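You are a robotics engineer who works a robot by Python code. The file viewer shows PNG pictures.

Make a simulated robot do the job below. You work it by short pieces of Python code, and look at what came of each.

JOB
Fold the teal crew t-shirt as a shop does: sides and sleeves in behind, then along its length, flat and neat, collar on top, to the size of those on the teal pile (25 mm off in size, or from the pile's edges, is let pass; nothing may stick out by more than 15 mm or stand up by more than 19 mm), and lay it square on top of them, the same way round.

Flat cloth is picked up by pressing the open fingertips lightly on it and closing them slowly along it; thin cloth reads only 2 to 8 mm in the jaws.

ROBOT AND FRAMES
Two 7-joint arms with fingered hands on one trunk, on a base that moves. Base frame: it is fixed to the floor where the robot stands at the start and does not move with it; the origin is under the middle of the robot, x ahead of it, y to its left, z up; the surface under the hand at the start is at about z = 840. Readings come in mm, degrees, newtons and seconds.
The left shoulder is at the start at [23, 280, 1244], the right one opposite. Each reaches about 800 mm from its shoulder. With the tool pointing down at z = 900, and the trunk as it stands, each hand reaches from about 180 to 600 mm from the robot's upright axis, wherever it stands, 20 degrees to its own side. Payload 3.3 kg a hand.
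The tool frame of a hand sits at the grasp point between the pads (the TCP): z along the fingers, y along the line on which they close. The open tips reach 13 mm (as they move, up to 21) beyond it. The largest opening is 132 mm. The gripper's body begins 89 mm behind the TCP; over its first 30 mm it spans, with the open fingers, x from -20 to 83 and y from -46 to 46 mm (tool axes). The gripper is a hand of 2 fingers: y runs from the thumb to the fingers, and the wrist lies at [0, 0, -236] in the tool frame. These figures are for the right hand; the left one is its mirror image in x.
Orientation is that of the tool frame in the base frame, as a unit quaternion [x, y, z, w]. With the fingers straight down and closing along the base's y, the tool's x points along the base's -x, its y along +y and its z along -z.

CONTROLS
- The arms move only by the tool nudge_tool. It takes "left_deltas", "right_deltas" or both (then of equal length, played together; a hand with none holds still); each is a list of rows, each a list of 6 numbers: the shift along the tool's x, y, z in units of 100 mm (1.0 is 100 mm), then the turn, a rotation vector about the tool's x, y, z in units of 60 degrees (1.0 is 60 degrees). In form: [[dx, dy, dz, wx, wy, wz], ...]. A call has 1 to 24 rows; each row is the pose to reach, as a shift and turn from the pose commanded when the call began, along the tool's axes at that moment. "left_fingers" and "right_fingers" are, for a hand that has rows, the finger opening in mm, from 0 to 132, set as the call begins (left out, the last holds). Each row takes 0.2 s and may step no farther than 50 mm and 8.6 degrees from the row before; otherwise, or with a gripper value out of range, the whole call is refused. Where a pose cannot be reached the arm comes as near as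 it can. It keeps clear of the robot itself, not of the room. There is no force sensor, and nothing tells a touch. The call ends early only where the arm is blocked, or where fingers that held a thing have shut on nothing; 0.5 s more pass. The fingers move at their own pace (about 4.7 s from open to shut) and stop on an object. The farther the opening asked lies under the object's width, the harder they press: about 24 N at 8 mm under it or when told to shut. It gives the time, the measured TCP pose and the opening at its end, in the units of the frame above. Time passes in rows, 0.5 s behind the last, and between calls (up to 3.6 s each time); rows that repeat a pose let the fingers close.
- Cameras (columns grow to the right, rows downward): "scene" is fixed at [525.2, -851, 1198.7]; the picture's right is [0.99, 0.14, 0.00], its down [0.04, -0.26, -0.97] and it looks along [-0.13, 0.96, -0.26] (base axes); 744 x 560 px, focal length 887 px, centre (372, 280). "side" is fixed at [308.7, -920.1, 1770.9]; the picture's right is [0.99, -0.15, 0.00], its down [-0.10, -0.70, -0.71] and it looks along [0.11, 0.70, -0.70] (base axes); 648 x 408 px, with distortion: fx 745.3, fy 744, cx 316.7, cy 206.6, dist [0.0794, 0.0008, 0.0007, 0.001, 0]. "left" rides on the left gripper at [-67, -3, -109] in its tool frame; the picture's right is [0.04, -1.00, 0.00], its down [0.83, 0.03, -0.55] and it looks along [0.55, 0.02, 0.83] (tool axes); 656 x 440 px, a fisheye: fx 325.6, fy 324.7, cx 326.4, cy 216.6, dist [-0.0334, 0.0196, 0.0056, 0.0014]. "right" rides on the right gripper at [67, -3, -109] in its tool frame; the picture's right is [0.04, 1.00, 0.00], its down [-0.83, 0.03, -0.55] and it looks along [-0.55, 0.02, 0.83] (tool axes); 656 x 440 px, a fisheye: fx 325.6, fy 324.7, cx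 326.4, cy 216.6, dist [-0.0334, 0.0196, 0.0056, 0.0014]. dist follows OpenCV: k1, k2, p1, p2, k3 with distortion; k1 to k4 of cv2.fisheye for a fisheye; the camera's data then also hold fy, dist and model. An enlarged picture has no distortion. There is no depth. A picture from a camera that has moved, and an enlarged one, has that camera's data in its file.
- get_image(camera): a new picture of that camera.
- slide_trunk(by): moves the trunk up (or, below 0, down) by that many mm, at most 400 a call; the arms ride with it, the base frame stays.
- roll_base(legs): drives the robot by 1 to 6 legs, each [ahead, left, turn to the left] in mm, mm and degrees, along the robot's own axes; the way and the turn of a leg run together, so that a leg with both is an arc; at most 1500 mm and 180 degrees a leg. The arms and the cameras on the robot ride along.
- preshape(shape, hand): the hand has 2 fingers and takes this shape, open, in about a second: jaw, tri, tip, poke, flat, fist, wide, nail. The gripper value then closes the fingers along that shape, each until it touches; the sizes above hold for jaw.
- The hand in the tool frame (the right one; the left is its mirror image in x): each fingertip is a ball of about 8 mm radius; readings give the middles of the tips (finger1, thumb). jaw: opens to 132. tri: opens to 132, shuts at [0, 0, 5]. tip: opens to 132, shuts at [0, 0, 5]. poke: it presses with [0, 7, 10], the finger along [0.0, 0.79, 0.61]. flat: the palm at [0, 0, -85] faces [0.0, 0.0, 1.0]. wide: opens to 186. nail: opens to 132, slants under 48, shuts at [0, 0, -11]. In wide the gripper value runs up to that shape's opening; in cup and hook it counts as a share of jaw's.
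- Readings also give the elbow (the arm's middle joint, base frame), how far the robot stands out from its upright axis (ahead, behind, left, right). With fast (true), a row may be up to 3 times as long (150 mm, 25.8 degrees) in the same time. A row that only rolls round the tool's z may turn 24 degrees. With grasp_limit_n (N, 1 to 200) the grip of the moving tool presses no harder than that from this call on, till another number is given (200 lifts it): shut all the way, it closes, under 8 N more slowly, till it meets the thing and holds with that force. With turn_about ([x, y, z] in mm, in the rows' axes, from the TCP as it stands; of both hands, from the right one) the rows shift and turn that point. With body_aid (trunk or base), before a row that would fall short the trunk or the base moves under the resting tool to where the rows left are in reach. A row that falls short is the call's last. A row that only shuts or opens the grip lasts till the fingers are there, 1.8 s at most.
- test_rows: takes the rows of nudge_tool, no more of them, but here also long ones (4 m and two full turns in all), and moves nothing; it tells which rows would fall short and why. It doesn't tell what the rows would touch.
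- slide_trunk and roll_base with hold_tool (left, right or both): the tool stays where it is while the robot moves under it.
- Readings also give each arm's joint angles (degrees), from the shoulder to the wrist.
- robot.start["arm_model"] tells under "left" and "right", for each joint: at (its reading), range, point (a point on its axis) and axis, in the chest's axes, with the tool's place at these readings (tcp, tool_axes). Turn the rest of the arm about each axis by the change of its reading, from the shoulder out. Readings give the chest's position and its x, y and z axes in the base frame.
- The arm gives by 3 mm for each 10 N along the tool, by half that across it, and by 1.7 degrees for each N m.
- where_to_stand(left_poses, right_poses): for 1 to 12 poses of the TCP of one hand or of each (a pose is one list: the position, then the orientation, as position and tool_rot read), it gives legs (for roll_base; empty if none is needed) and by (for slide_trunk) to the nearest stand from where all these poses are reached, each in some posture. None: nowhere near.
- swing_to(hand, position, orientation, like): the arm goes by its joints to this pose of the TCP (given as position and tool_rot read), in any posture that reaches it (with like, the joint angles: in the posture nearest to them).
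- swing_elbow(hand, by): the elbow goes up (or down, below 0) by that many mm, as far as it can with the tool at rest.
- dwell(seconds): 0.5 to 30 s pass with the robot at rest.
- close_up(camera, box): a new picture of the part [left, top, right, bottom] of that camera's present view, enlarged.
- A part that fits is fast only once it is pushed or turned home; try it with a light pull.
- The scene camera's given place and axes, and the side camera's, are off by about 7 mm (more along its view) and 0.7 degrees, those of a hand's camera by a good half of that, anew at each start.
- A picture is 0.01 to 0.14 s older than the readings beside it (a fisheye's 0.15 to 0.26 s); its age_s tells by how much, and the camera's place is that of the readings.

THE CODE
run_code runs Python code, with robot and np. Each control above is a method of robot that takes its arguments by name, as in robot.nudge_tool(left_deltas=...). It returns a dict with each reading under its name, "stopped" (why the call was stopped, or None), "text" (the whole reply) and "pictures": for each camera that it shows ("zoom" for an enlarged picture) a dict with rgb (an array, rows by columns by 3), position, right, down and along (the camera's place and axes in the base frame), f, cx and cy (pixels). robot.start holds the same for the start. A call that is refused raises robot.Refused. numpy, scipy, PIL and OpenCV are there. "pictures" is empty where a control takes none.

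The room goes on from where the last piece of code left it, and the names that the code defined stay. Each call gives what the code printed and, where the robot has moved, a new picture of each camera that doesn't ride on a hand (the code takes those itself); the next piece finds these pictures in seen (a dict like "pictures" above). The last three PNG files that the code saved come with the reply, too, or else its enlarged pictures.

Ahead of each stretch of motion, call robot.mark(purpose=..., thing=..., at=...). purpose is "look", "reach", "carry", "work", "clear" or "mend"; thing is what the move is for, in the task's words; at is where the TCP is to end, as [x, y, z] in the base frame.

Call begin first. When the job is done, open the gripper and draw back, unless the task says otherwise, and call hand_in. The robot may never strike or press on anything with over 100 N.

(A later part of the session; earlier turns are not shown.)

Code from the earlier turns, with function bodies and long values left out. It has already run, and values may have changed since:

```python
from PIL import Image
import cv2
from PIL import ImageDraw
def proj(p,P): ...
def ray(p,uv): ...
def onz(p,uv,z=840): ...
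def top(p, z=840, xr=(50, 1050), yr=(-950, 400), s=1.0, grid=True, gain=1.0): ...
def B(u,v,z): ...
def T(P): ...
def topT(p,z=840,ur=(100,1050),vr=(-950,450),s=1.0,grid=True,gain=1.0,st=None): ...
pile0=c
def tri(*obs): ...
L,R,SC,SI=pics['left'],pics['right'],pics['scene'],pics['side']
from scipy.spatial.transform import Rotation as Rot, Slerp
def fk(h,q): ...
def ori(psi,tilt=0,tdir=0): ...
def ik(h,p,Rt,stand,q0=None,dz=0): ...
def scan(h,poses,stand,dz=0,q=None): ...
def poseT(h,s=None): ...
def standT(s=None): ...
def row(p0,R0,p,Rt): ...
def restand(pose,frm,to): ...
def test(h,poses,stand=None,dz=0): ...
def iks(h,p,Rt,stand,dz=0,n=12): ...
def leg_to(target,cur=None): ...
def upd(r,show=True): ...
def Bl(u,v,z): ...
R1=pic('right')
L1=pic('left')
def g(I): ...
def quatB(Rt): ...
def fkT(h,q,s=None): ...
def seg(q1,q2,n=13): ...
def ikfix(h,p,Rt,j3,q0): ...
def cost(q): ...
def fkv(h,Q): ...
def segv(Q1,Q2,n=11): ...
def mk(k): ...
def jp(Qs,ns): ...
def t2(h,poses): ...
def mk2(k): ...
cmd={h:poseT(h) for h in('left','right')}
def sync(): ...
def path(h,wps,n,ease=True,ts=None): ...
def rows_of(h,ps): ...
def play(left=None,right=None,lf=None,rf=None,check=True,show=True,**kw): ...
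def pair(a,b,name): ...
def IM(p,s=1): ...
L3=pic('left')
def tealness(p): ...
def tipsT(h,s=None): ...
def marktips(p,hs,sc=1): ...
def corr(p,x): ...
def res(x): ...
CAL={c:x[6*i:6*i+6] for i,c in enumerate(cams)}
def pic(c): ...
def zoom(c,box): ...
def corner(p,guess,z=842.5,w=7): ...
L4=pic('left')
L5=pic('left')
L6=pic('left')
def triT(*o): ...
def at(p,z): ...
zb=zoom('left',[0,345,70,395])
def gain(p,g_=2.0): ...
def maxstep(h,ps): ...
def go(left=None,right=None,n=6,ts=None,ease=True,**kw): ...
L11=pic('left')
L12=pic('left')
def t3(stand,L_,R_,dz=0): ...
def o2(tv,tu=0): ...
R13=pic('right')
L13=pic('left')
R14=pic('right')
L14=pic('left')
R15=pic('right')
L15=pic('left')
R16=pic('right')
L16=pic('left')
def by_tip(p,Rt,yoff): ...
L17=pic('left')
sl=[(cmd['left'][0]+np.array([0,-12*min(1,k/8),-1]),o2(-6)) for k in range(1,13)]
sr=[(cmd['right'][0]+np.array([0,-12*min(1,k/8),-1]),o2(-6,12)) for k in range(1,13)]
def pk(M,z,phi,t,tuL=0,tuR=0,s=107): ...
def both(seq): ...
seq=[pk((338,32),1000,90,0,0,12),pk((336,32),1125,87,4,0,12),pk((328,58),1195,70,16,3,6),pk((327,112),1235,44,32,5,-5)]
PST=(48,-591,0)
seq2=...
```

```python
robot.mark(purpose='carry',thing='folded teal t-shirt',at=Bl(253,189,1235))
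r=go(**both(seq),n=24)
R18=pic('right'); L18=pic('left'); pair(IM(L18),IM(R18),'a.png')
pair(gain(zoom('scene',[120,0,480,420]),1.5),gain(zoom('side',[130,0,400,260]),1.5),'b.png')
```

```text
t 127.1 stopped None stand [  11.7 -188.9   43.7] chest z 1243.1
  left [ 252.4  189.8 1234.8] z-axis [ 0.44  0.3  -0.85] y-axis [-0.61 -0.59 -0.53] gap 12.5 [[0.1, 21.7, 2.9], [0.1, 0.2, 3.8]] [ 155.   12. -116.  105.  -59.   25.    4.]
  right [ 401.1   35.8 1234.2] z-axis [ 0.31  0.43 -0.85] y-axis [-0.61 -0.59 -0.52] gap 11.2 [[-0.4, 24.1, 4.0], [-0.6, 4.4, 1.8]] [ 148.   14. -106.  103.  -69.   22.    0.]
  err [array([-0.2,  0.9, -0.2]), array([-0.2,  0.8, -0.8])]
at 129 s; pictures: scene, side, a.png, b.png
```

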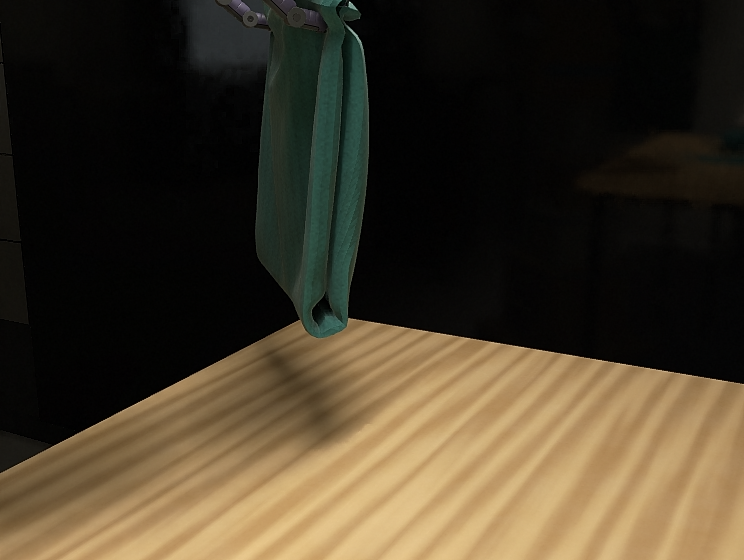

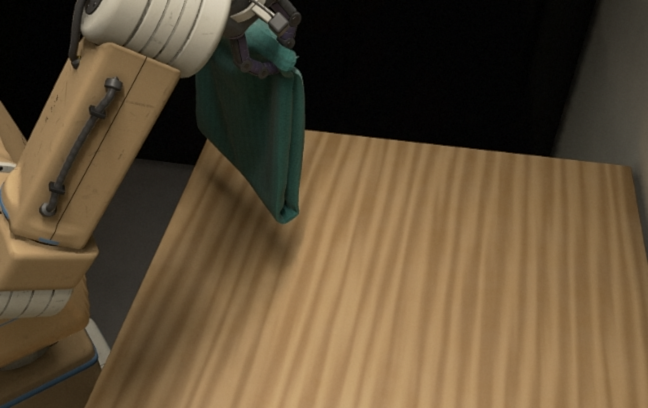

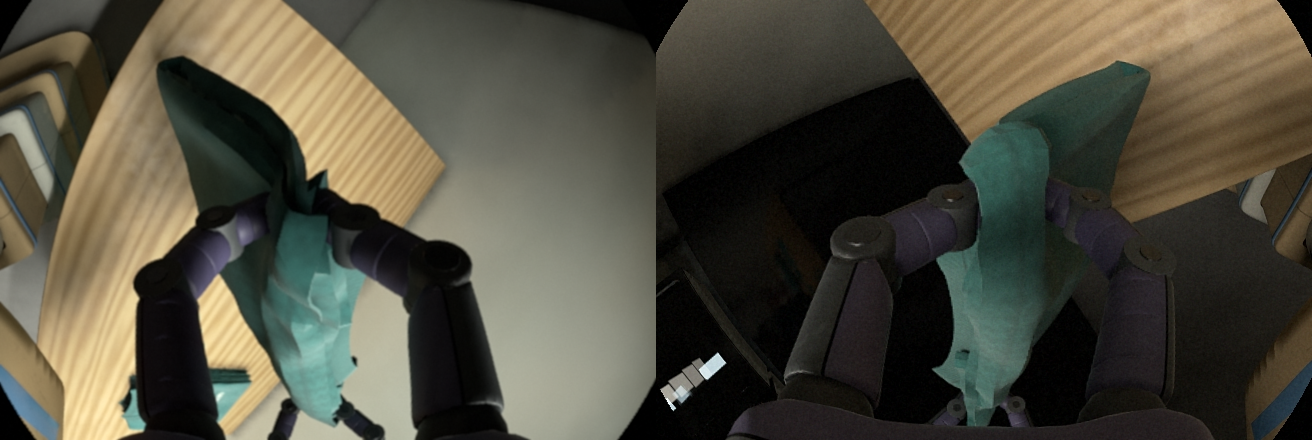

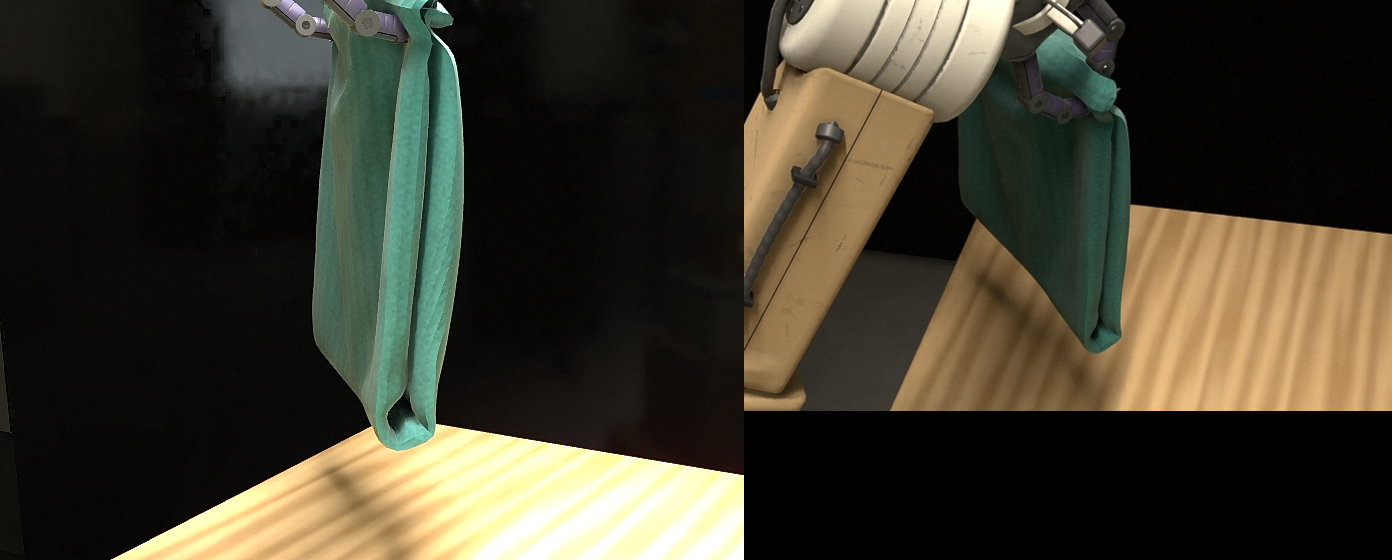

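```python
print('bottom',triT((pic('scene'),(325,337)),(pic('side'),(285,222))))
CP=np.array([525.2,-851,1198.7]); print(T(CP))
tiles=[]
for n,p in dict(L=L,R=R,L1=L1,R1=R1,L3=L3,L4=L4,L5=L5,L6=L6,L11=L11,L12=L12,L13=L13,L14=L14,L15=L15,L16=L16,L17=L17,L18=L18,R13=R13,R14=R14,R15=R15,R16=R16,R18=R18,zb=zb).items():
    uv,ok=proj(p,CP); H,W_=p['rgb'].shape[:2]
    if 0<uv[0]<W_ and 0<uv[1]<H:
        M=np.array([[2,0,150-2*uv[0]],[0,2,150-2*uv[1]]]); t=cv2.warpAffine(np.clip(p['rgb']*1.6,0,255).astype('u1'),M,(300,300)); cv2.circle(t,(150,150),12,(255,0,0),1); cv2.putText(t,n,(2,14),0,0.5,(255,255,0)); tiles.append(t)
print(len(tiles))
if tiles:
    while len(tiles)%4: tiles.append(tiles[0]*0)
    Image.fromarray(np.vstack([np.hstack(tiles[i:i+4]) for i in range(0,len(tiles),4)])).save('a.png')
zz=zoom('left',[0,300,300,440]); I=gain(zz,1.5); uv,_=proj(zz,CP); print(uv); ImageDraw.Draw(I).ellipse([uv[0]-12,uv[1]-12,uv[0]+12,uv[1]+12],outline='red'); I.save('b.png')
```

```text
bottom (array([398.1,   9.3, 946. ]), [1.6, 1.6])
[ 769.20234115 -639.03348767 1198.7       ]
0
[609.09891631 348.53281594]
at 130 s; pictures: b.png
```

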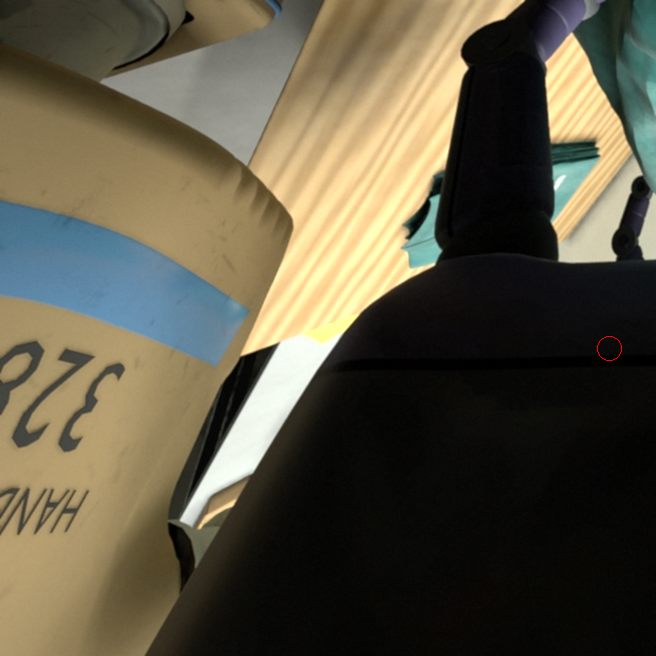

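```python
R1c=corr(R1,CAL['right']); p0c=corr(pile0,CAL['right'])
W=Image.new('RGB',(1400,900))
W.paste(topT(p0c,z=890,ur=(370,820),vr=(-770,-420),s=2),(0,0)); W.paste(topT(R15,z=890,ur=(370,820),vr=(-770,-420),s=2),(700,0)); W.save('b.png')
robot.mark(purpose='carry',thing='folded teal t-shirt',at=Bl(482,-485,1235))
mid=np.array([-22,-400,20.]); PST=(46,-591,-0.5)
r=upd(robot.roll_base(legs=[leg_to(mid),leg_to(PST,mid)])); sync()
R19=pic('right'); L19=pic('left'); pair(IM(L19),IM(R19),'a.png')
```

```text
t 132.9 stopped None stand [  40.8 -589.9   -1.3] chest z 1243.1
  left [ 475.5 -487.2 1234.9] z-axis [ 0.53 -0.1  -0.84] y-axis [-0.85  0.01 -0.53] gap 11.6 [[-0.1, 23.5, 4.0], [0.1, 0.2, 3.8]] [ 155.   12. -116.  105.  -59.   25.    4.]
  right [ 472.3 -701.  1235.3] z-axis [ 0.53  0.08 -0.84] y-axis [-0.85  0.01 -0.53] gap 10.9 [[-0.4, 24.1, 4.0], [-0.6, 4.4, 1.8]] [ 148.   14. -106.  103.  -69.   22.    1.]
at 134 s; pictures: scene, side, b.png, a.png
```

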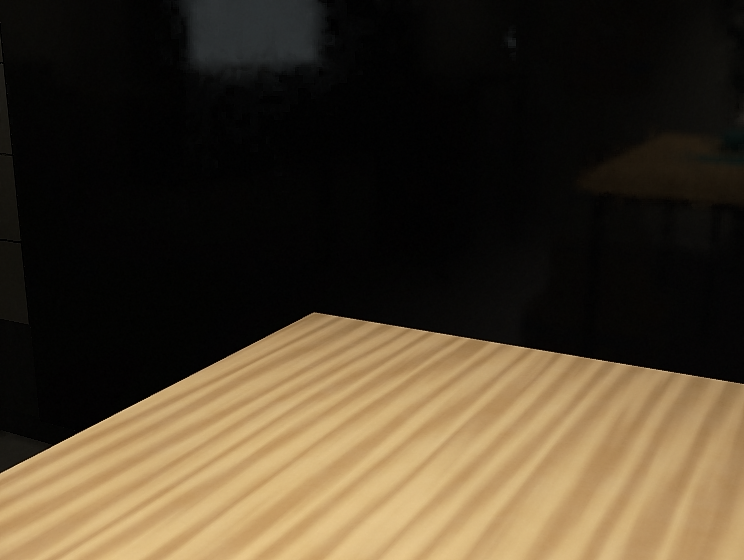

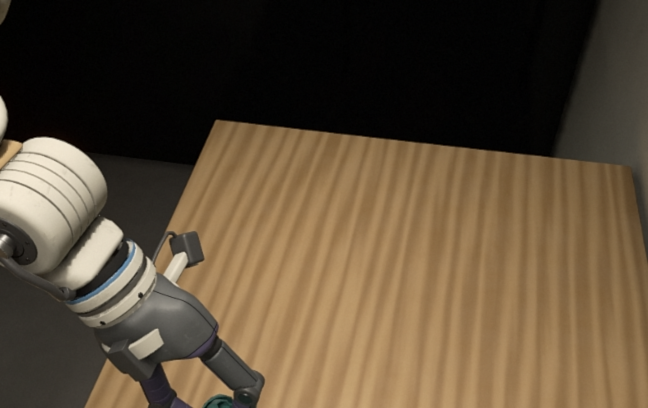

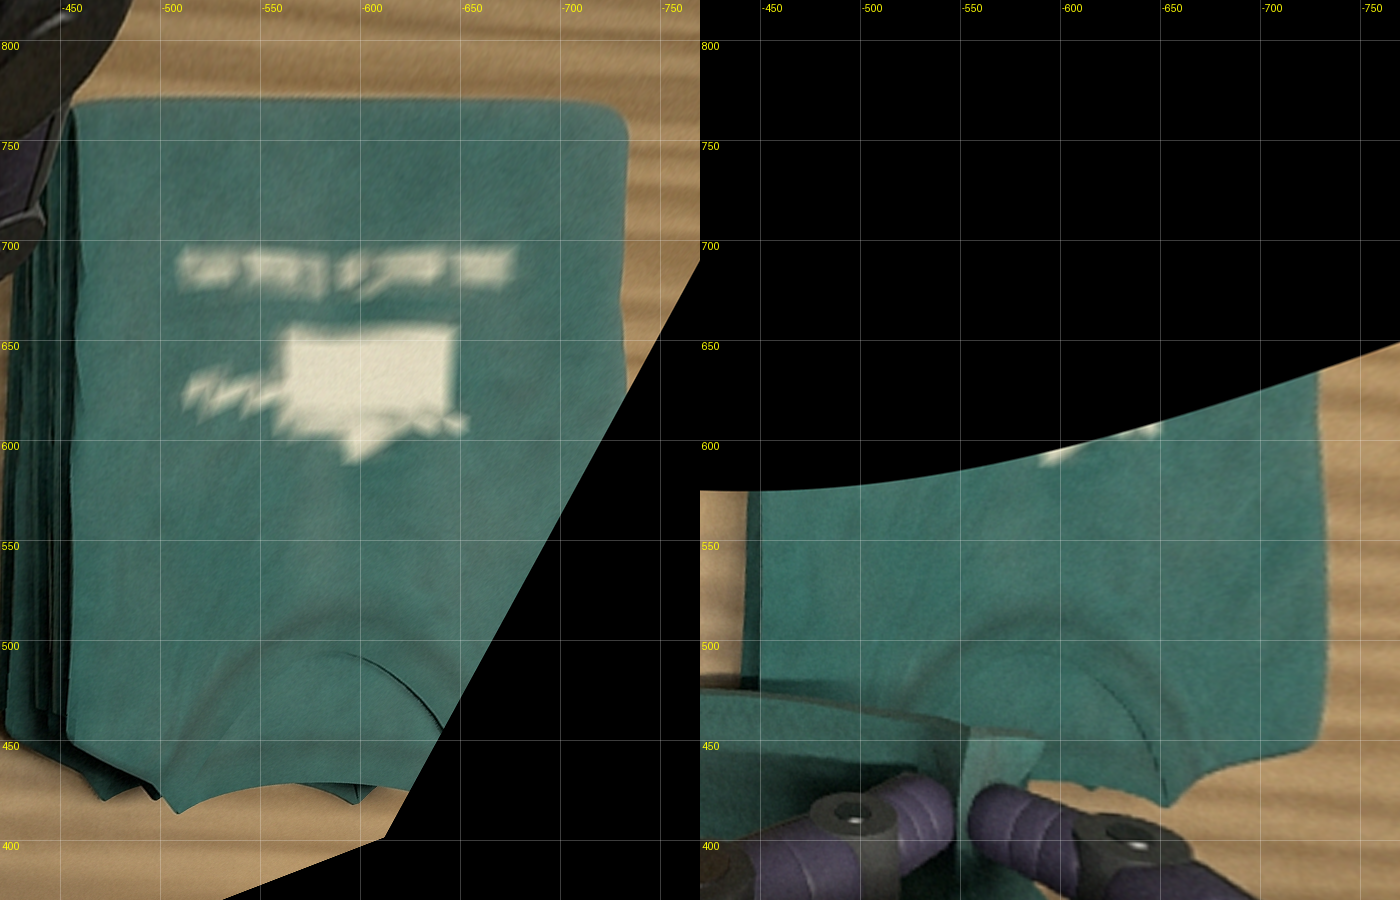

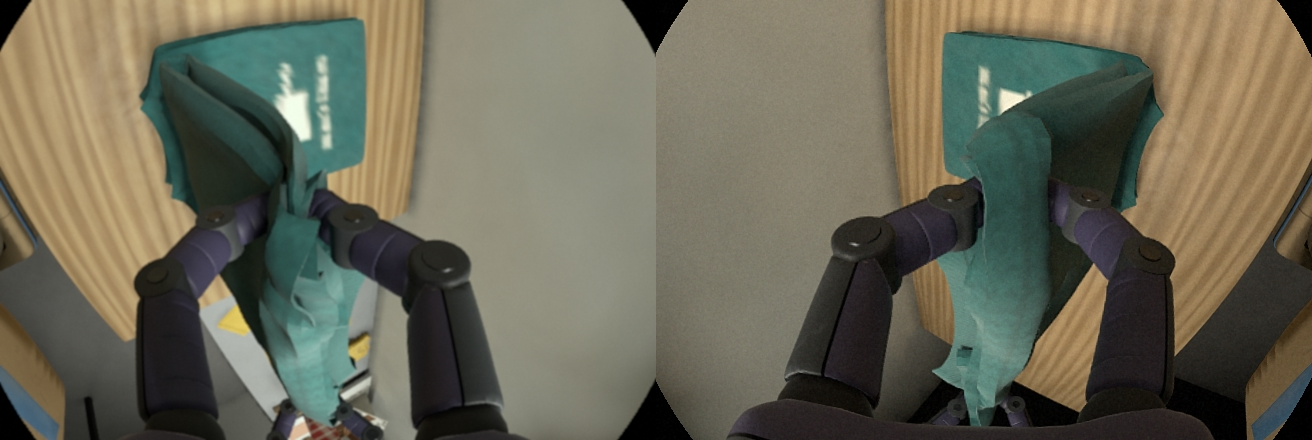

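```python
print(proj(L19,CP),proj(R19,CP))
zl3=zoom('left',[120,0,400,230]); zr3=zoom('right',[270,10,530,230])
pair(topT(zl3,z=890,ur=(370,820),vr=(-770,-420),s=2,gain=1.2),topT(zr3,z=890,ur=(370,820),vr=(-770,-420),s=2,gain=1.3),'a.png')
pair(gain(zl3,1.3),gain(zr3,1.4),'b.png')
```

```text
(array([512.17538706, 205.08103504]), np.True_) (array([121.97555953, 148.41728412]), np.True_)
at 134 s; pictures: a.png, b.png
```

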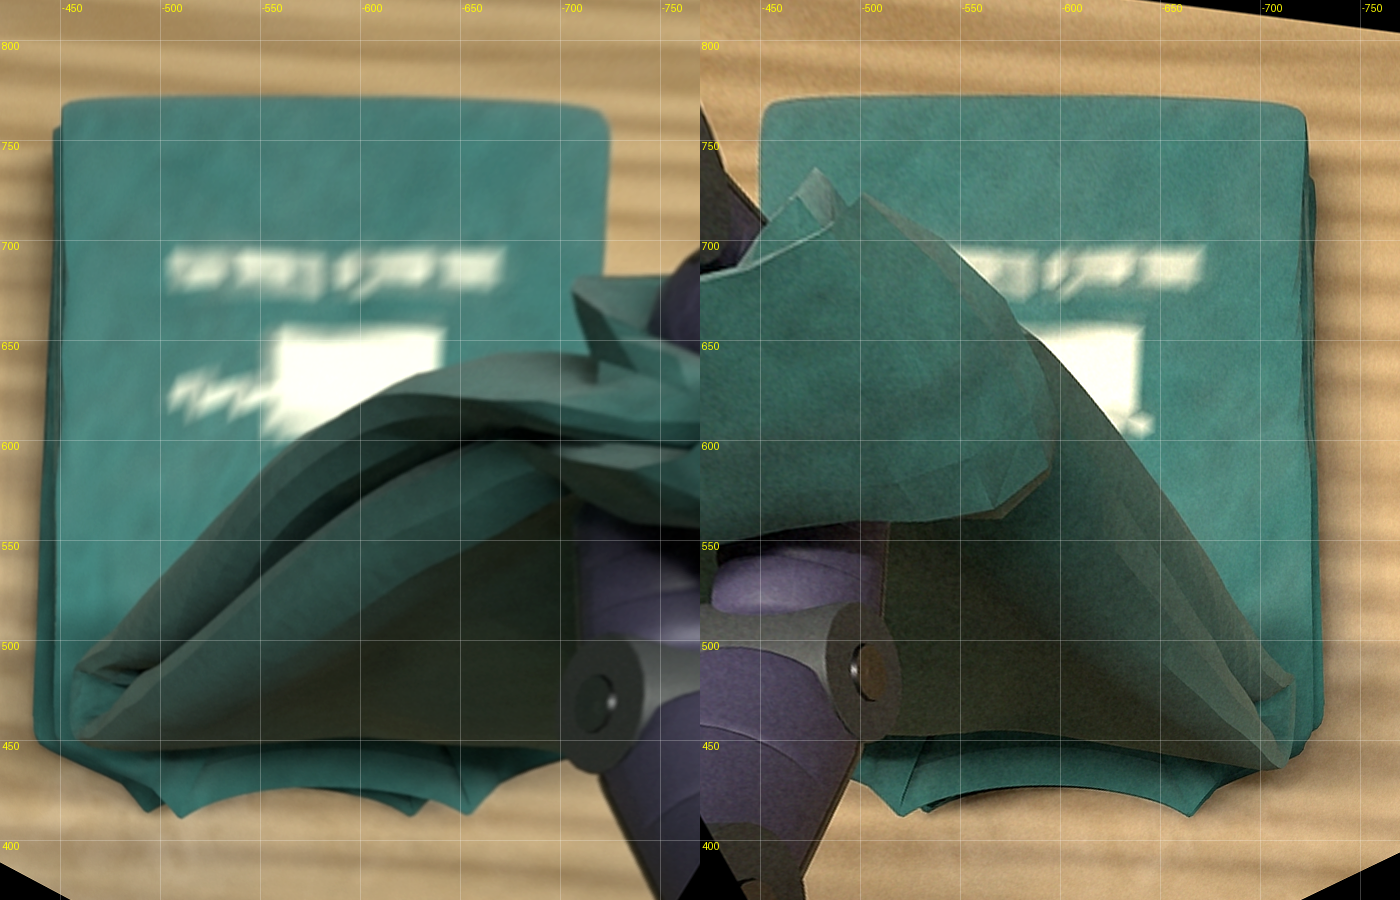

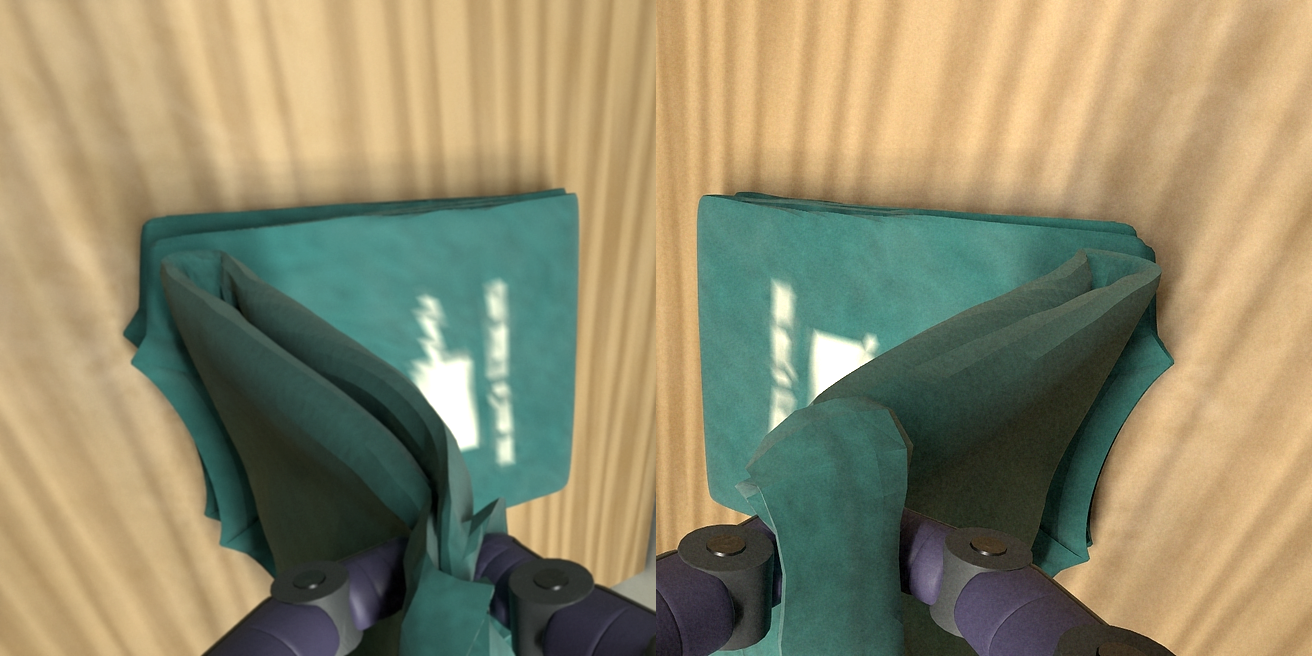

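```python
seq=[pk((640,-592),1236,-0.5,55,5,-5),pk((765,-592),1222,-0.5,72,6,-6),pk((786,-592),1198,-0.5,74,6,-6)]
print(t3(standT(),*both(seq+[pk((784,-592),1170,-0.5,74,6,-6)]).values()))
robot.mark(purpose='carry',thing='folded teal t-shirt',at=Bl(786,-485,1198))
r=go(**both(seq),n=22)
zl3=zoom('left',[0,0,330,300]); zr3=zoom('right',[326,0,656,300])
pair(gain(zl3,1.3),gain(zr3,1.4),'a.png')
R20=pic('right'); L20=pic('left'); pair(IM(L20),IM(R20),'b.png')
```

```text
every row is in reach
t 139.7 stopped None stand [  40.7 -589.4   -1.2] chest z 1242.8
  left [ 787.9 -488.6 1197.7] z-axis [ 0.96 -0.11 -0.27] y-axis [-0.28  0.   -0.96] gap 10.6 [[-0.2, 21.5, 3.1], [0.2, 1.5, 4.0]] [ 113.    4. -126.   59.  -27.  -25.  -34.]
  right [ 785.7 -702.6 1196.2] z-axis [ 0.96  0.1  -0.28] y-axis [-0.28  0.   -0.96] gap 10.2 [[0.2, 23.1, 4.3], [0.2, 2.5, 2.6]] [ 112.    2. -124.   56.  -27.  -24.  -36.]
  err [array([ 1. , -3.6, -0.3]), array([ 0.7, -3.6, -1.8])]
at 140 s; pictures: scene, side, a.png, b.png
```

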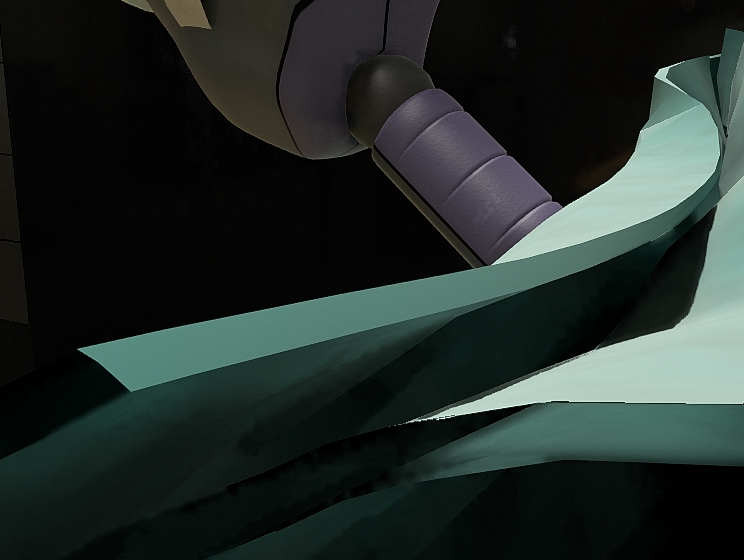

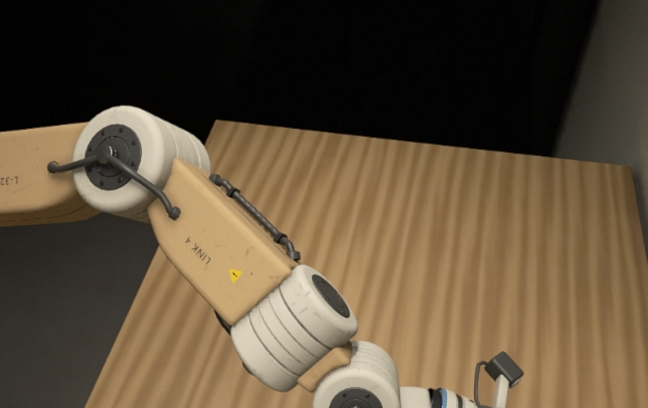

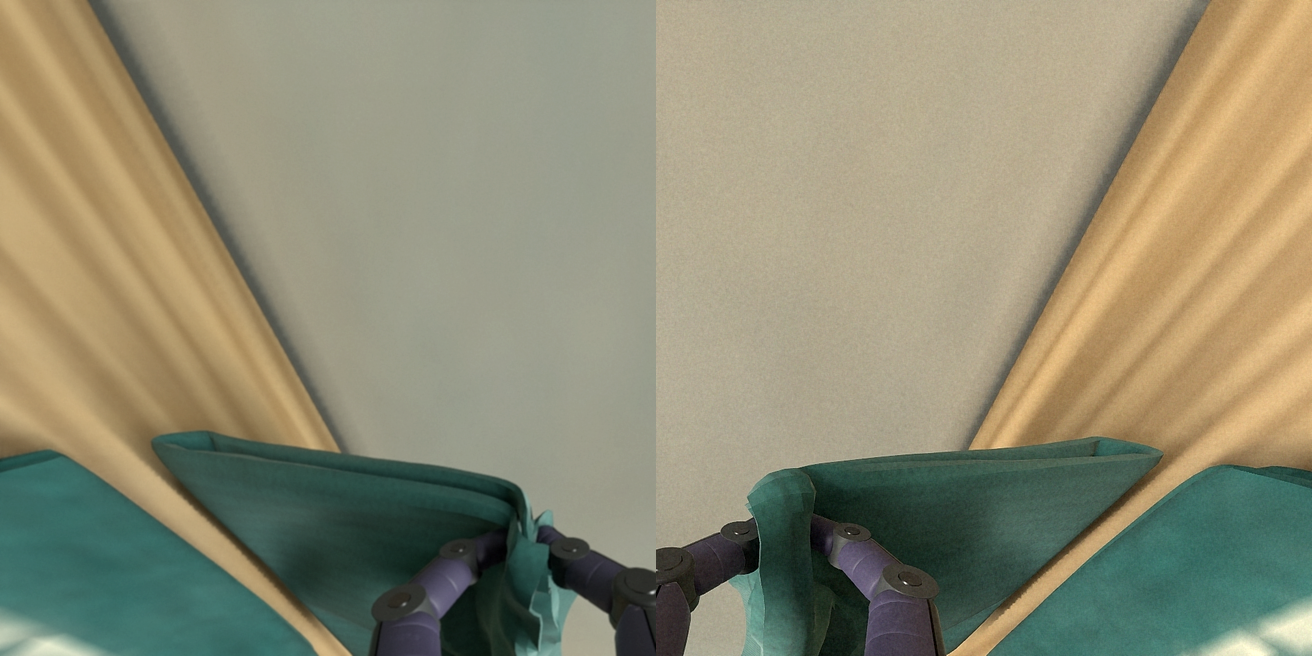

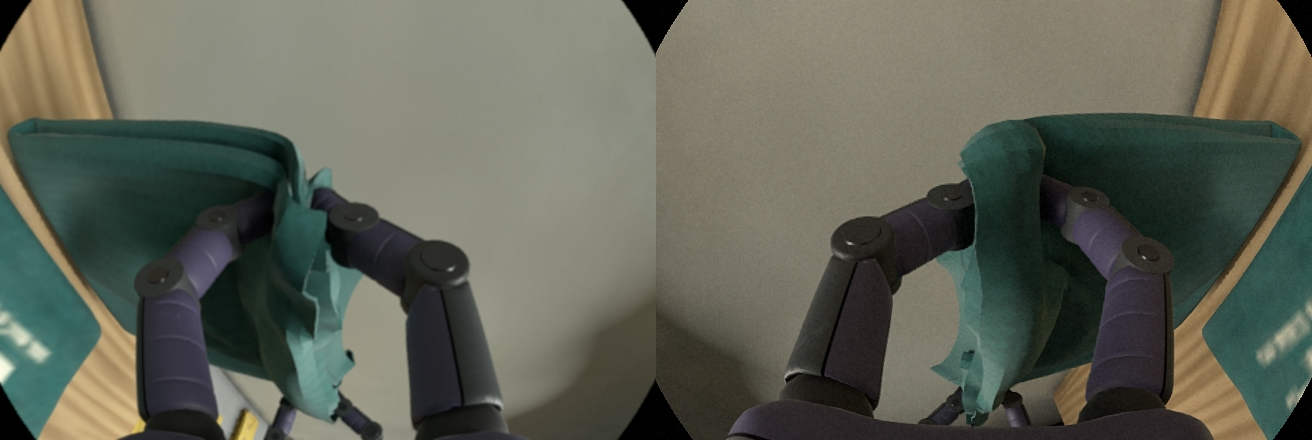

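```python
for z in (895,905,915,925):
    print(z,[T(onz(zl3,q,z))[:2].round() for q in ((152,442),(205,432),(255,560))],[T(onz(zr3,q,z))[:2].round() for q in ((506,455),(440,438),(400,560))])
print(T(zl3['position']),T(zr3['position']))
print([T(onz(zl3,q,886))[:2].round() for q in ((60,452),(200,552))],[T(onz(zr3,q,886))[:2].round() for q in ((560,467),(450,555))])
```

```text
895 [array([ 800., -454.]), array([ 830., -456.]), array([ 790., -564.])] [array([ 788., -721.]), array([ 828., -721.]), array([ 788., -618.])]
905 [array([ 797., -453.]), array([ 826., -454.]), array([ 787., -560.])] [array([ 785., -722.]), array([ 824., -723.]), array([ 785., -623.])]
915 [array([ 794., -451.]), array([ 822., -453.]), array([ 784., -555.])] [array([ 782., -724.]), array([ 819., -725.]), array([ 782., -628.])]
925 [array([ 790., -450.]), array([ 818., -451.]), array([ 781., -550.])] [array([ 779., -726.]), array([ 815., -726.]), array([ 779., -632.])]
[ 691.91912761 -406.50473095 1231.45337955] [ 687.57299225 -775.01202735 1226.32502863]
[array([ 765., -450.]), array([ 770., -539.])] [array([ 766., -720.]), array([ 769., -639.])]
at 140 s; pictures: none, as the robot has not moved
```

```python
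robot.mark(purpose='carry',thing='folded teal t-shirt',at=Bl(514,-480,932))
seq=[pk((771,-592),1177,-0.5,73,6,-6),pk((724,-591),1137,-0.5,68,6,-6),pk((627,-589),1058,-0.3,57,5,-5),pk((552,-587),978,0,46,5,-5),pk((516,-586),933,0,38,4,-4)]
r=go(**both(seq),n=24)
R21=pic('right'); L21=pic('left'); pair(IM(L21),IM(R21),'a.png')
zl3=zoom('left',[180,0,656,330]); zr3=zoom('right',[0,0,476,330])
pair(gain(zl3,1.3),gain(zr3,1.4),'b.png')
```

```text
t 145.3 stopped None stand [  40.7 -589.4   -1.2] chest z 1243.1
  left [ 516.3 -482.1  933. ] z-axis [ 0.61 -0.07 -0.79] y-axis [-0.79  0.   -0.61] gap 10.2 [[-0.4, 22.6, 4.0], [0.3, 1.7, 2.9]] [ 102.   10. -119.  110.  -62.  -36.    7.]
  right [ 516.2 -696.3  932.6] z-axis [ 0.62  0.07 -0.78] y-axis [-0.79  0.   -0.62] gap 10.2 [[0.2, 23.1, 4.3], [-0.2, 3.9, 1.3]] [ 101.    8. -118.  107.  -62.  -36.    5.]
  err [array([ 0.3, -3.1,  0. ]), array([ 0.2, -3.3, -0.4])]
at 146 s; pictures: scene, side, a.png, b.png
```

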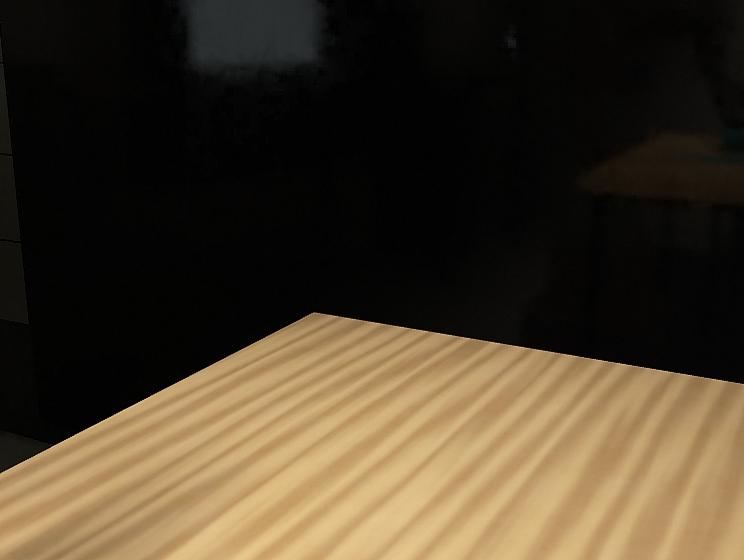

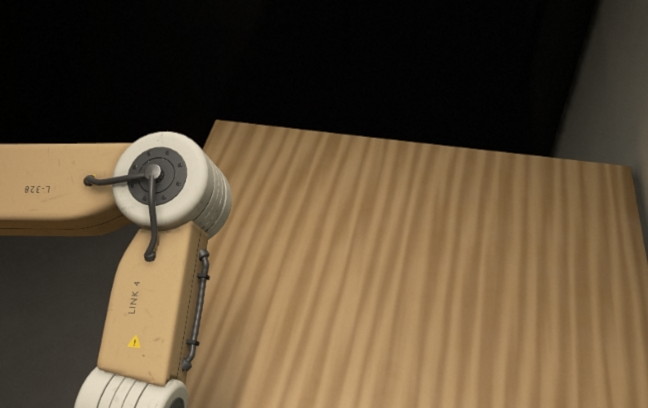

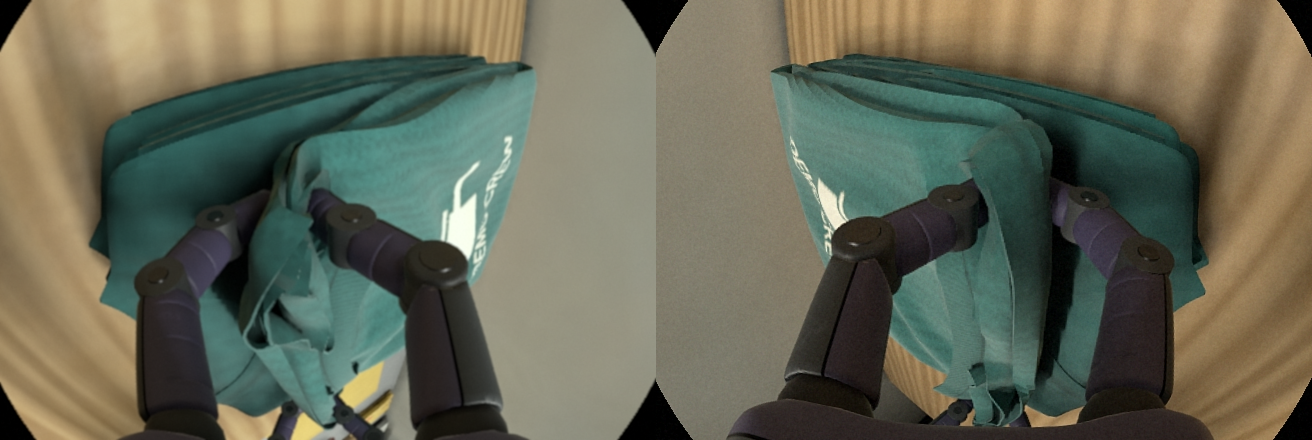

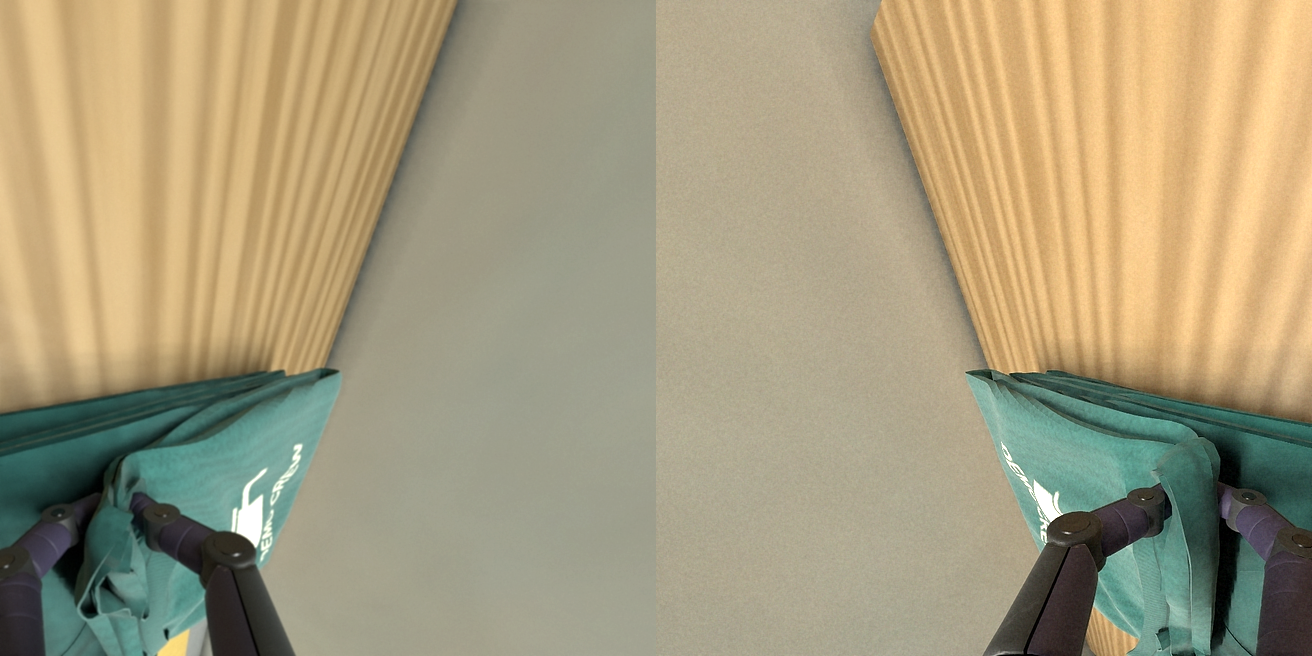

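```python
za=zoom('left',[420,30,560,150]); zb=zoom('right',[95,30,235,150]); pair(gain(za,1.3),gain(zb,1.5),'a.png')
def onv(p,uv,v):
    o=T(p['position']); d=T(ray(p,uv)); return (o+d*(v-o[1])/d[1]).round(1)
def edge_line(pts):
    A=[];b=[]
    for p,uv in pts:
        o=T(p['position']); d=T(ray(p,uv)); A.append([d[2],-d[0]]); b.append(d[2]*o[0]-d[0]*o[2])
    return A,b
for z in (905,915,925):
    print(z,T(onz(zl3,(341,375),z))[:2].round(),T(onz(zl3,(295,495),z))[:2].round(),T(onz(zr3,(310,374),z))[:2].round(),T(onz(zr3,(350,490),z))[:2].round())
pair(topT(zl3,z=912,ur=(370,830),vr=(-770,-420),s=2,gain=1.2),topT(zr3,z=912,ur=(370,830),vr=(-770,-420),s=2,gain=1.3),'b.png')
```

```text
905 [ 846. -462.] [ 857. -641.] [ 858. -711.] [ 903. -521.]
915 [ 812. -457.] [ 822. -620.] [ 821. -716.] [ 862. -543.]
925 [ 777. -452.] [ 786. -599.] [ 785. -721.] [ 822. -565.]
at 146 s; pictures: a.png, b.png
```

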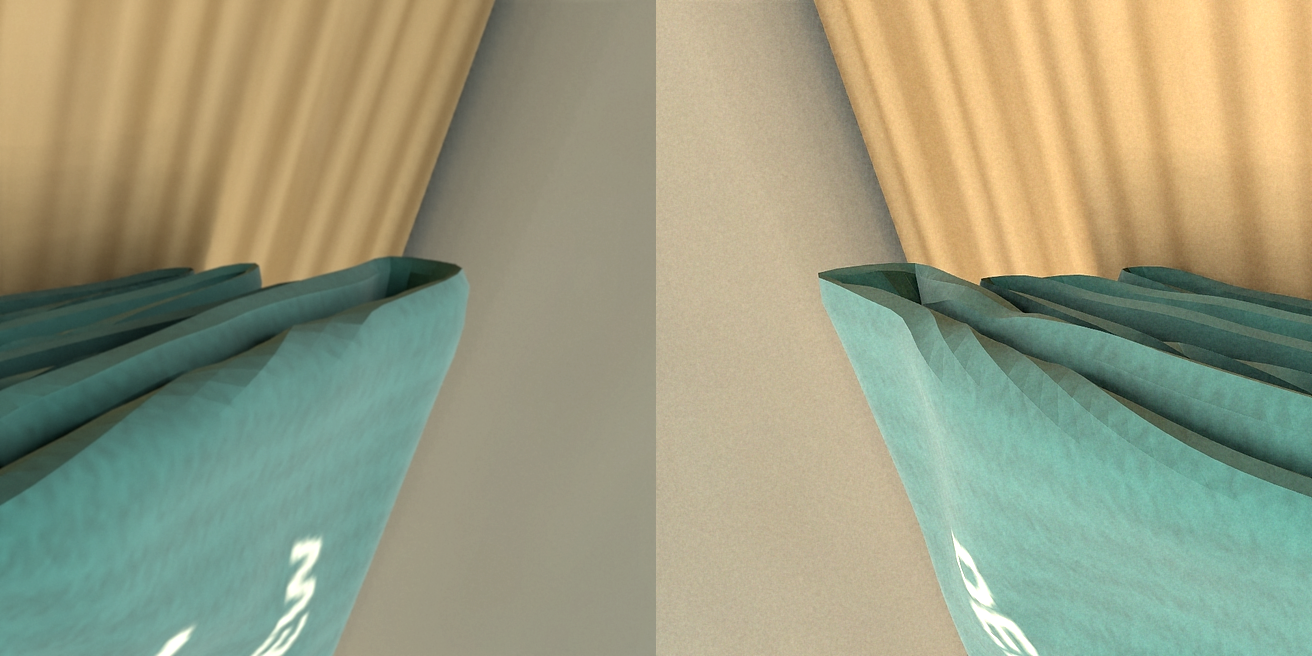

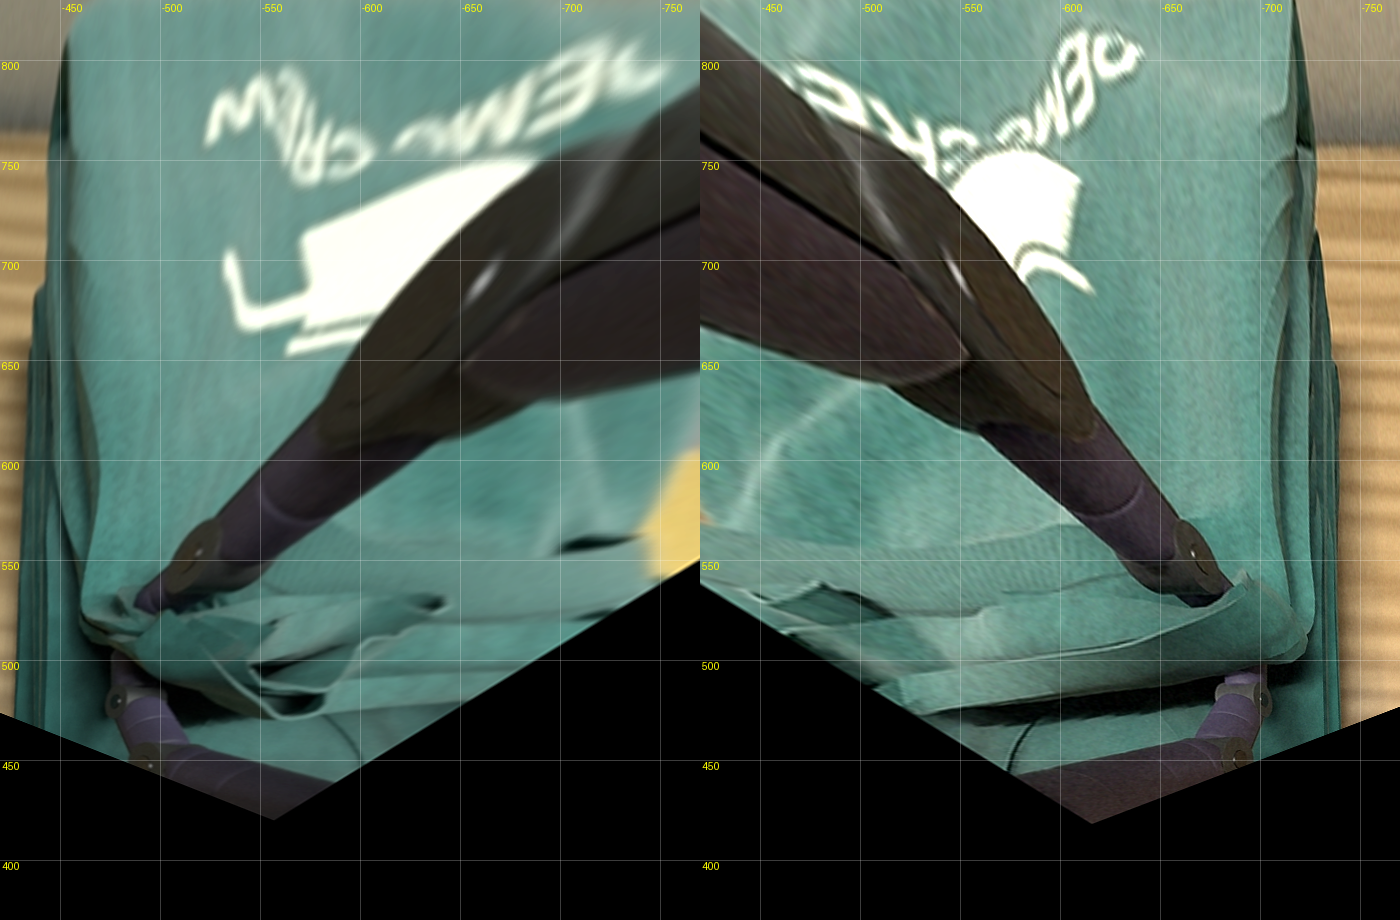

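```python
zc=zoom('left',[425,120,535,290]); zd=zoom('right',[120,120,230,290]); pair(gain(zc,1.0),gain(zd,1.1),'a.png')
pair(topT(zc,z=926,ur=(560,800),vr=(-720,-460),s=2.6),topT(zd,z=926,ur=(560,800),vr=(-720,-460),s=2.6,gain=1.1),'b.png')
print(onv(za,(388,257),-452),onv(za,(462,270),-452),onv(za,(258,265),-451))
print(onv(zb,(260,263),-723),onv(zb,(164,273),-723),onv(zb,(326,280),-723))
print(T(za['position']),T(zb['position']))
```

```text
[ 814.8 -452.   890.7] [ 800.3 -452.   916.1] [ 775.3 -451.   869.8]
[ 789.2 -723.   898.7] [ 783.7 -723.   924.7] [ 750.2 -723.   897.7]
[ 456.86059864 -403.862831   1018.50152827] [ 452.54977913 -766.14010264 1015.90121119]
at 146 s; pictures: a.png, b.png
```

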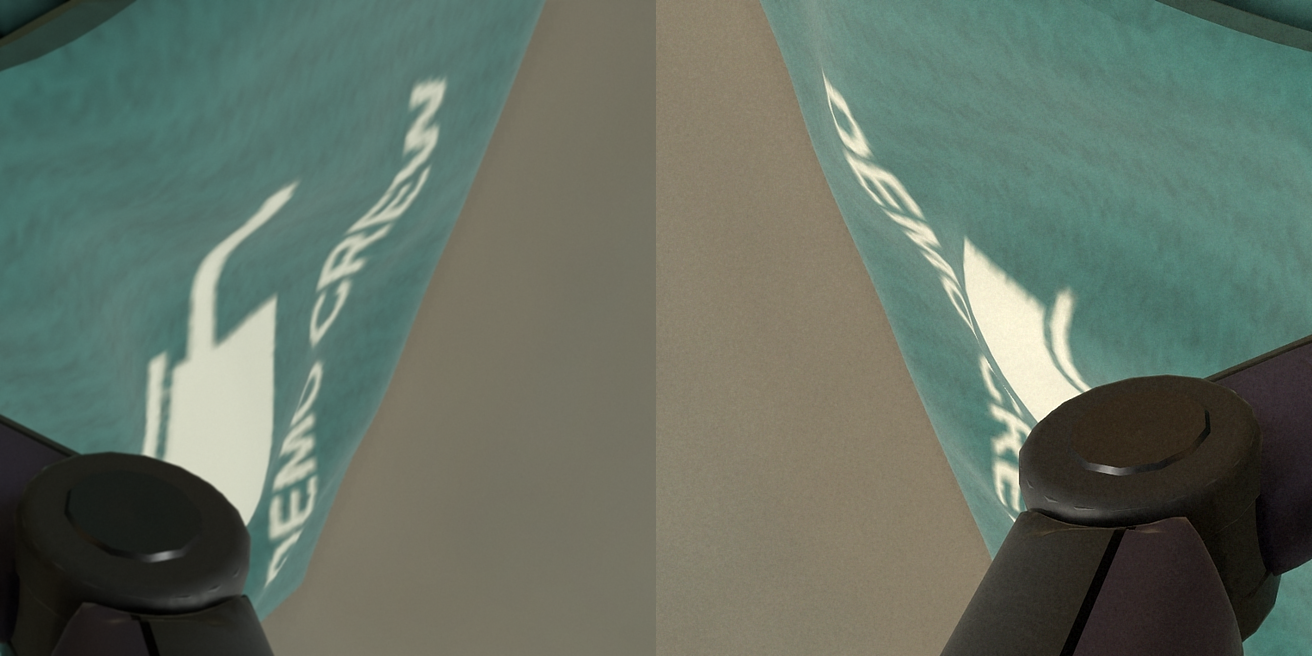

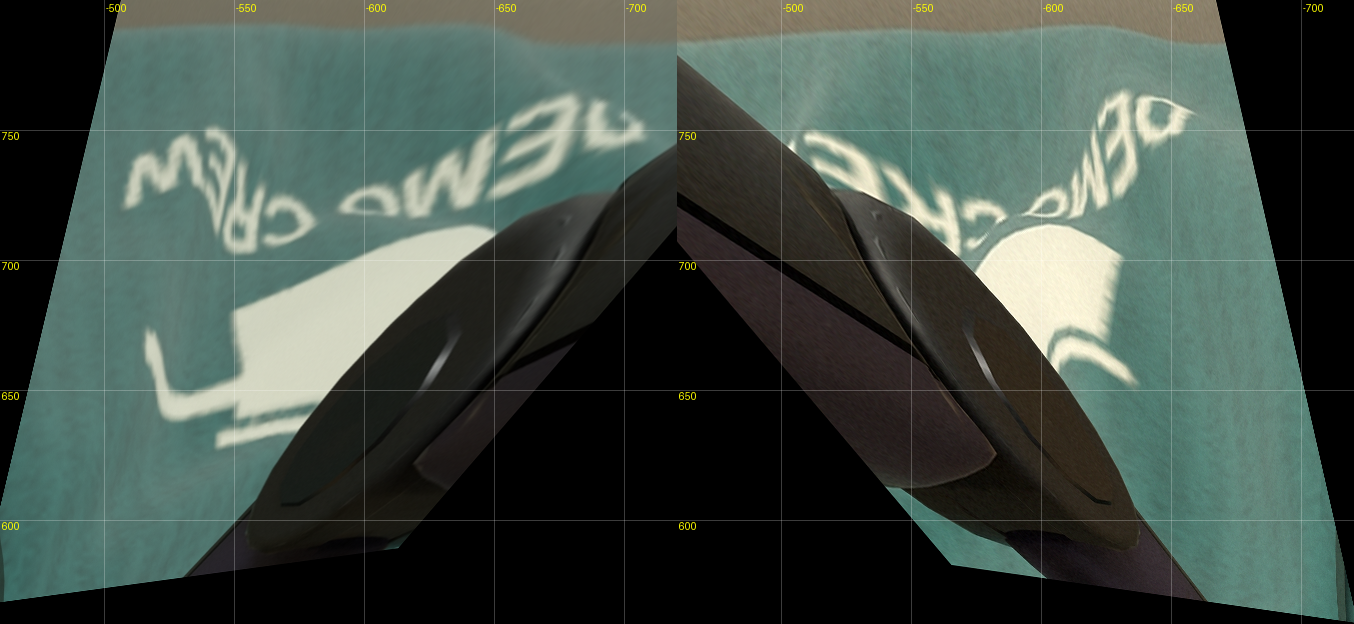

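```python
robot.mark(purpose='carry',thing='folded teal t-shirt',at=Bl(488,-478,919))
r=go(**both([pk((500,-585),928,0,30,3,-3),pk((488,-584.5),919,0,20,2,-2)]),n=8)
R22=pic('right'); L22=pic('left'); pair(IM(L22),IM(R22),'a.png')
za=zoom('left',[440,40,620,260]); zb=zoom('right',[36,40,216,260]); pair(gain(za,1.2),gain(zb,1.4),'b.png')
pair(topT(za,z=926,ur=(560,800),vr=(-720,-440),s=2.4),topT(zb,z=926,ur=(560,800),vr=(-740,-460),s=2.4,gain=1.1),'c.png')
```

```text
t 147.5 stopped None stand [  40.7 -589.4   -1.2] chest z 1242.9
  left [ 489.3 -480.8  921.7] z-axis [ 0.35 -0.03 -0.94] y-axis [-0.94 -0.   -0.35] gap 10.2 [[-0.3, 23.5, 4.7], [-0.3, 3.2, 1.7]] [ 103.   10. -115.  101.  -64.  -13.    0.]
  right [ 490.3 -694.4  922.2] z-axis [ 0.35  0.04 -0.94] y-axis [-0.94  0.   -0.35] gap 10.6 [[-0.2, 25.6, 5.5], [0.2, 5.1, 1.5]] [ 103.    7. -114.   98.  -63.  -12.   -2.]
  err [array([ 1.3, -3.3,  2.7]), array([ 2.3, -2.9,  3.2])]
at 149 s; pictures: scene, side, a.png, b.png, c.png
```

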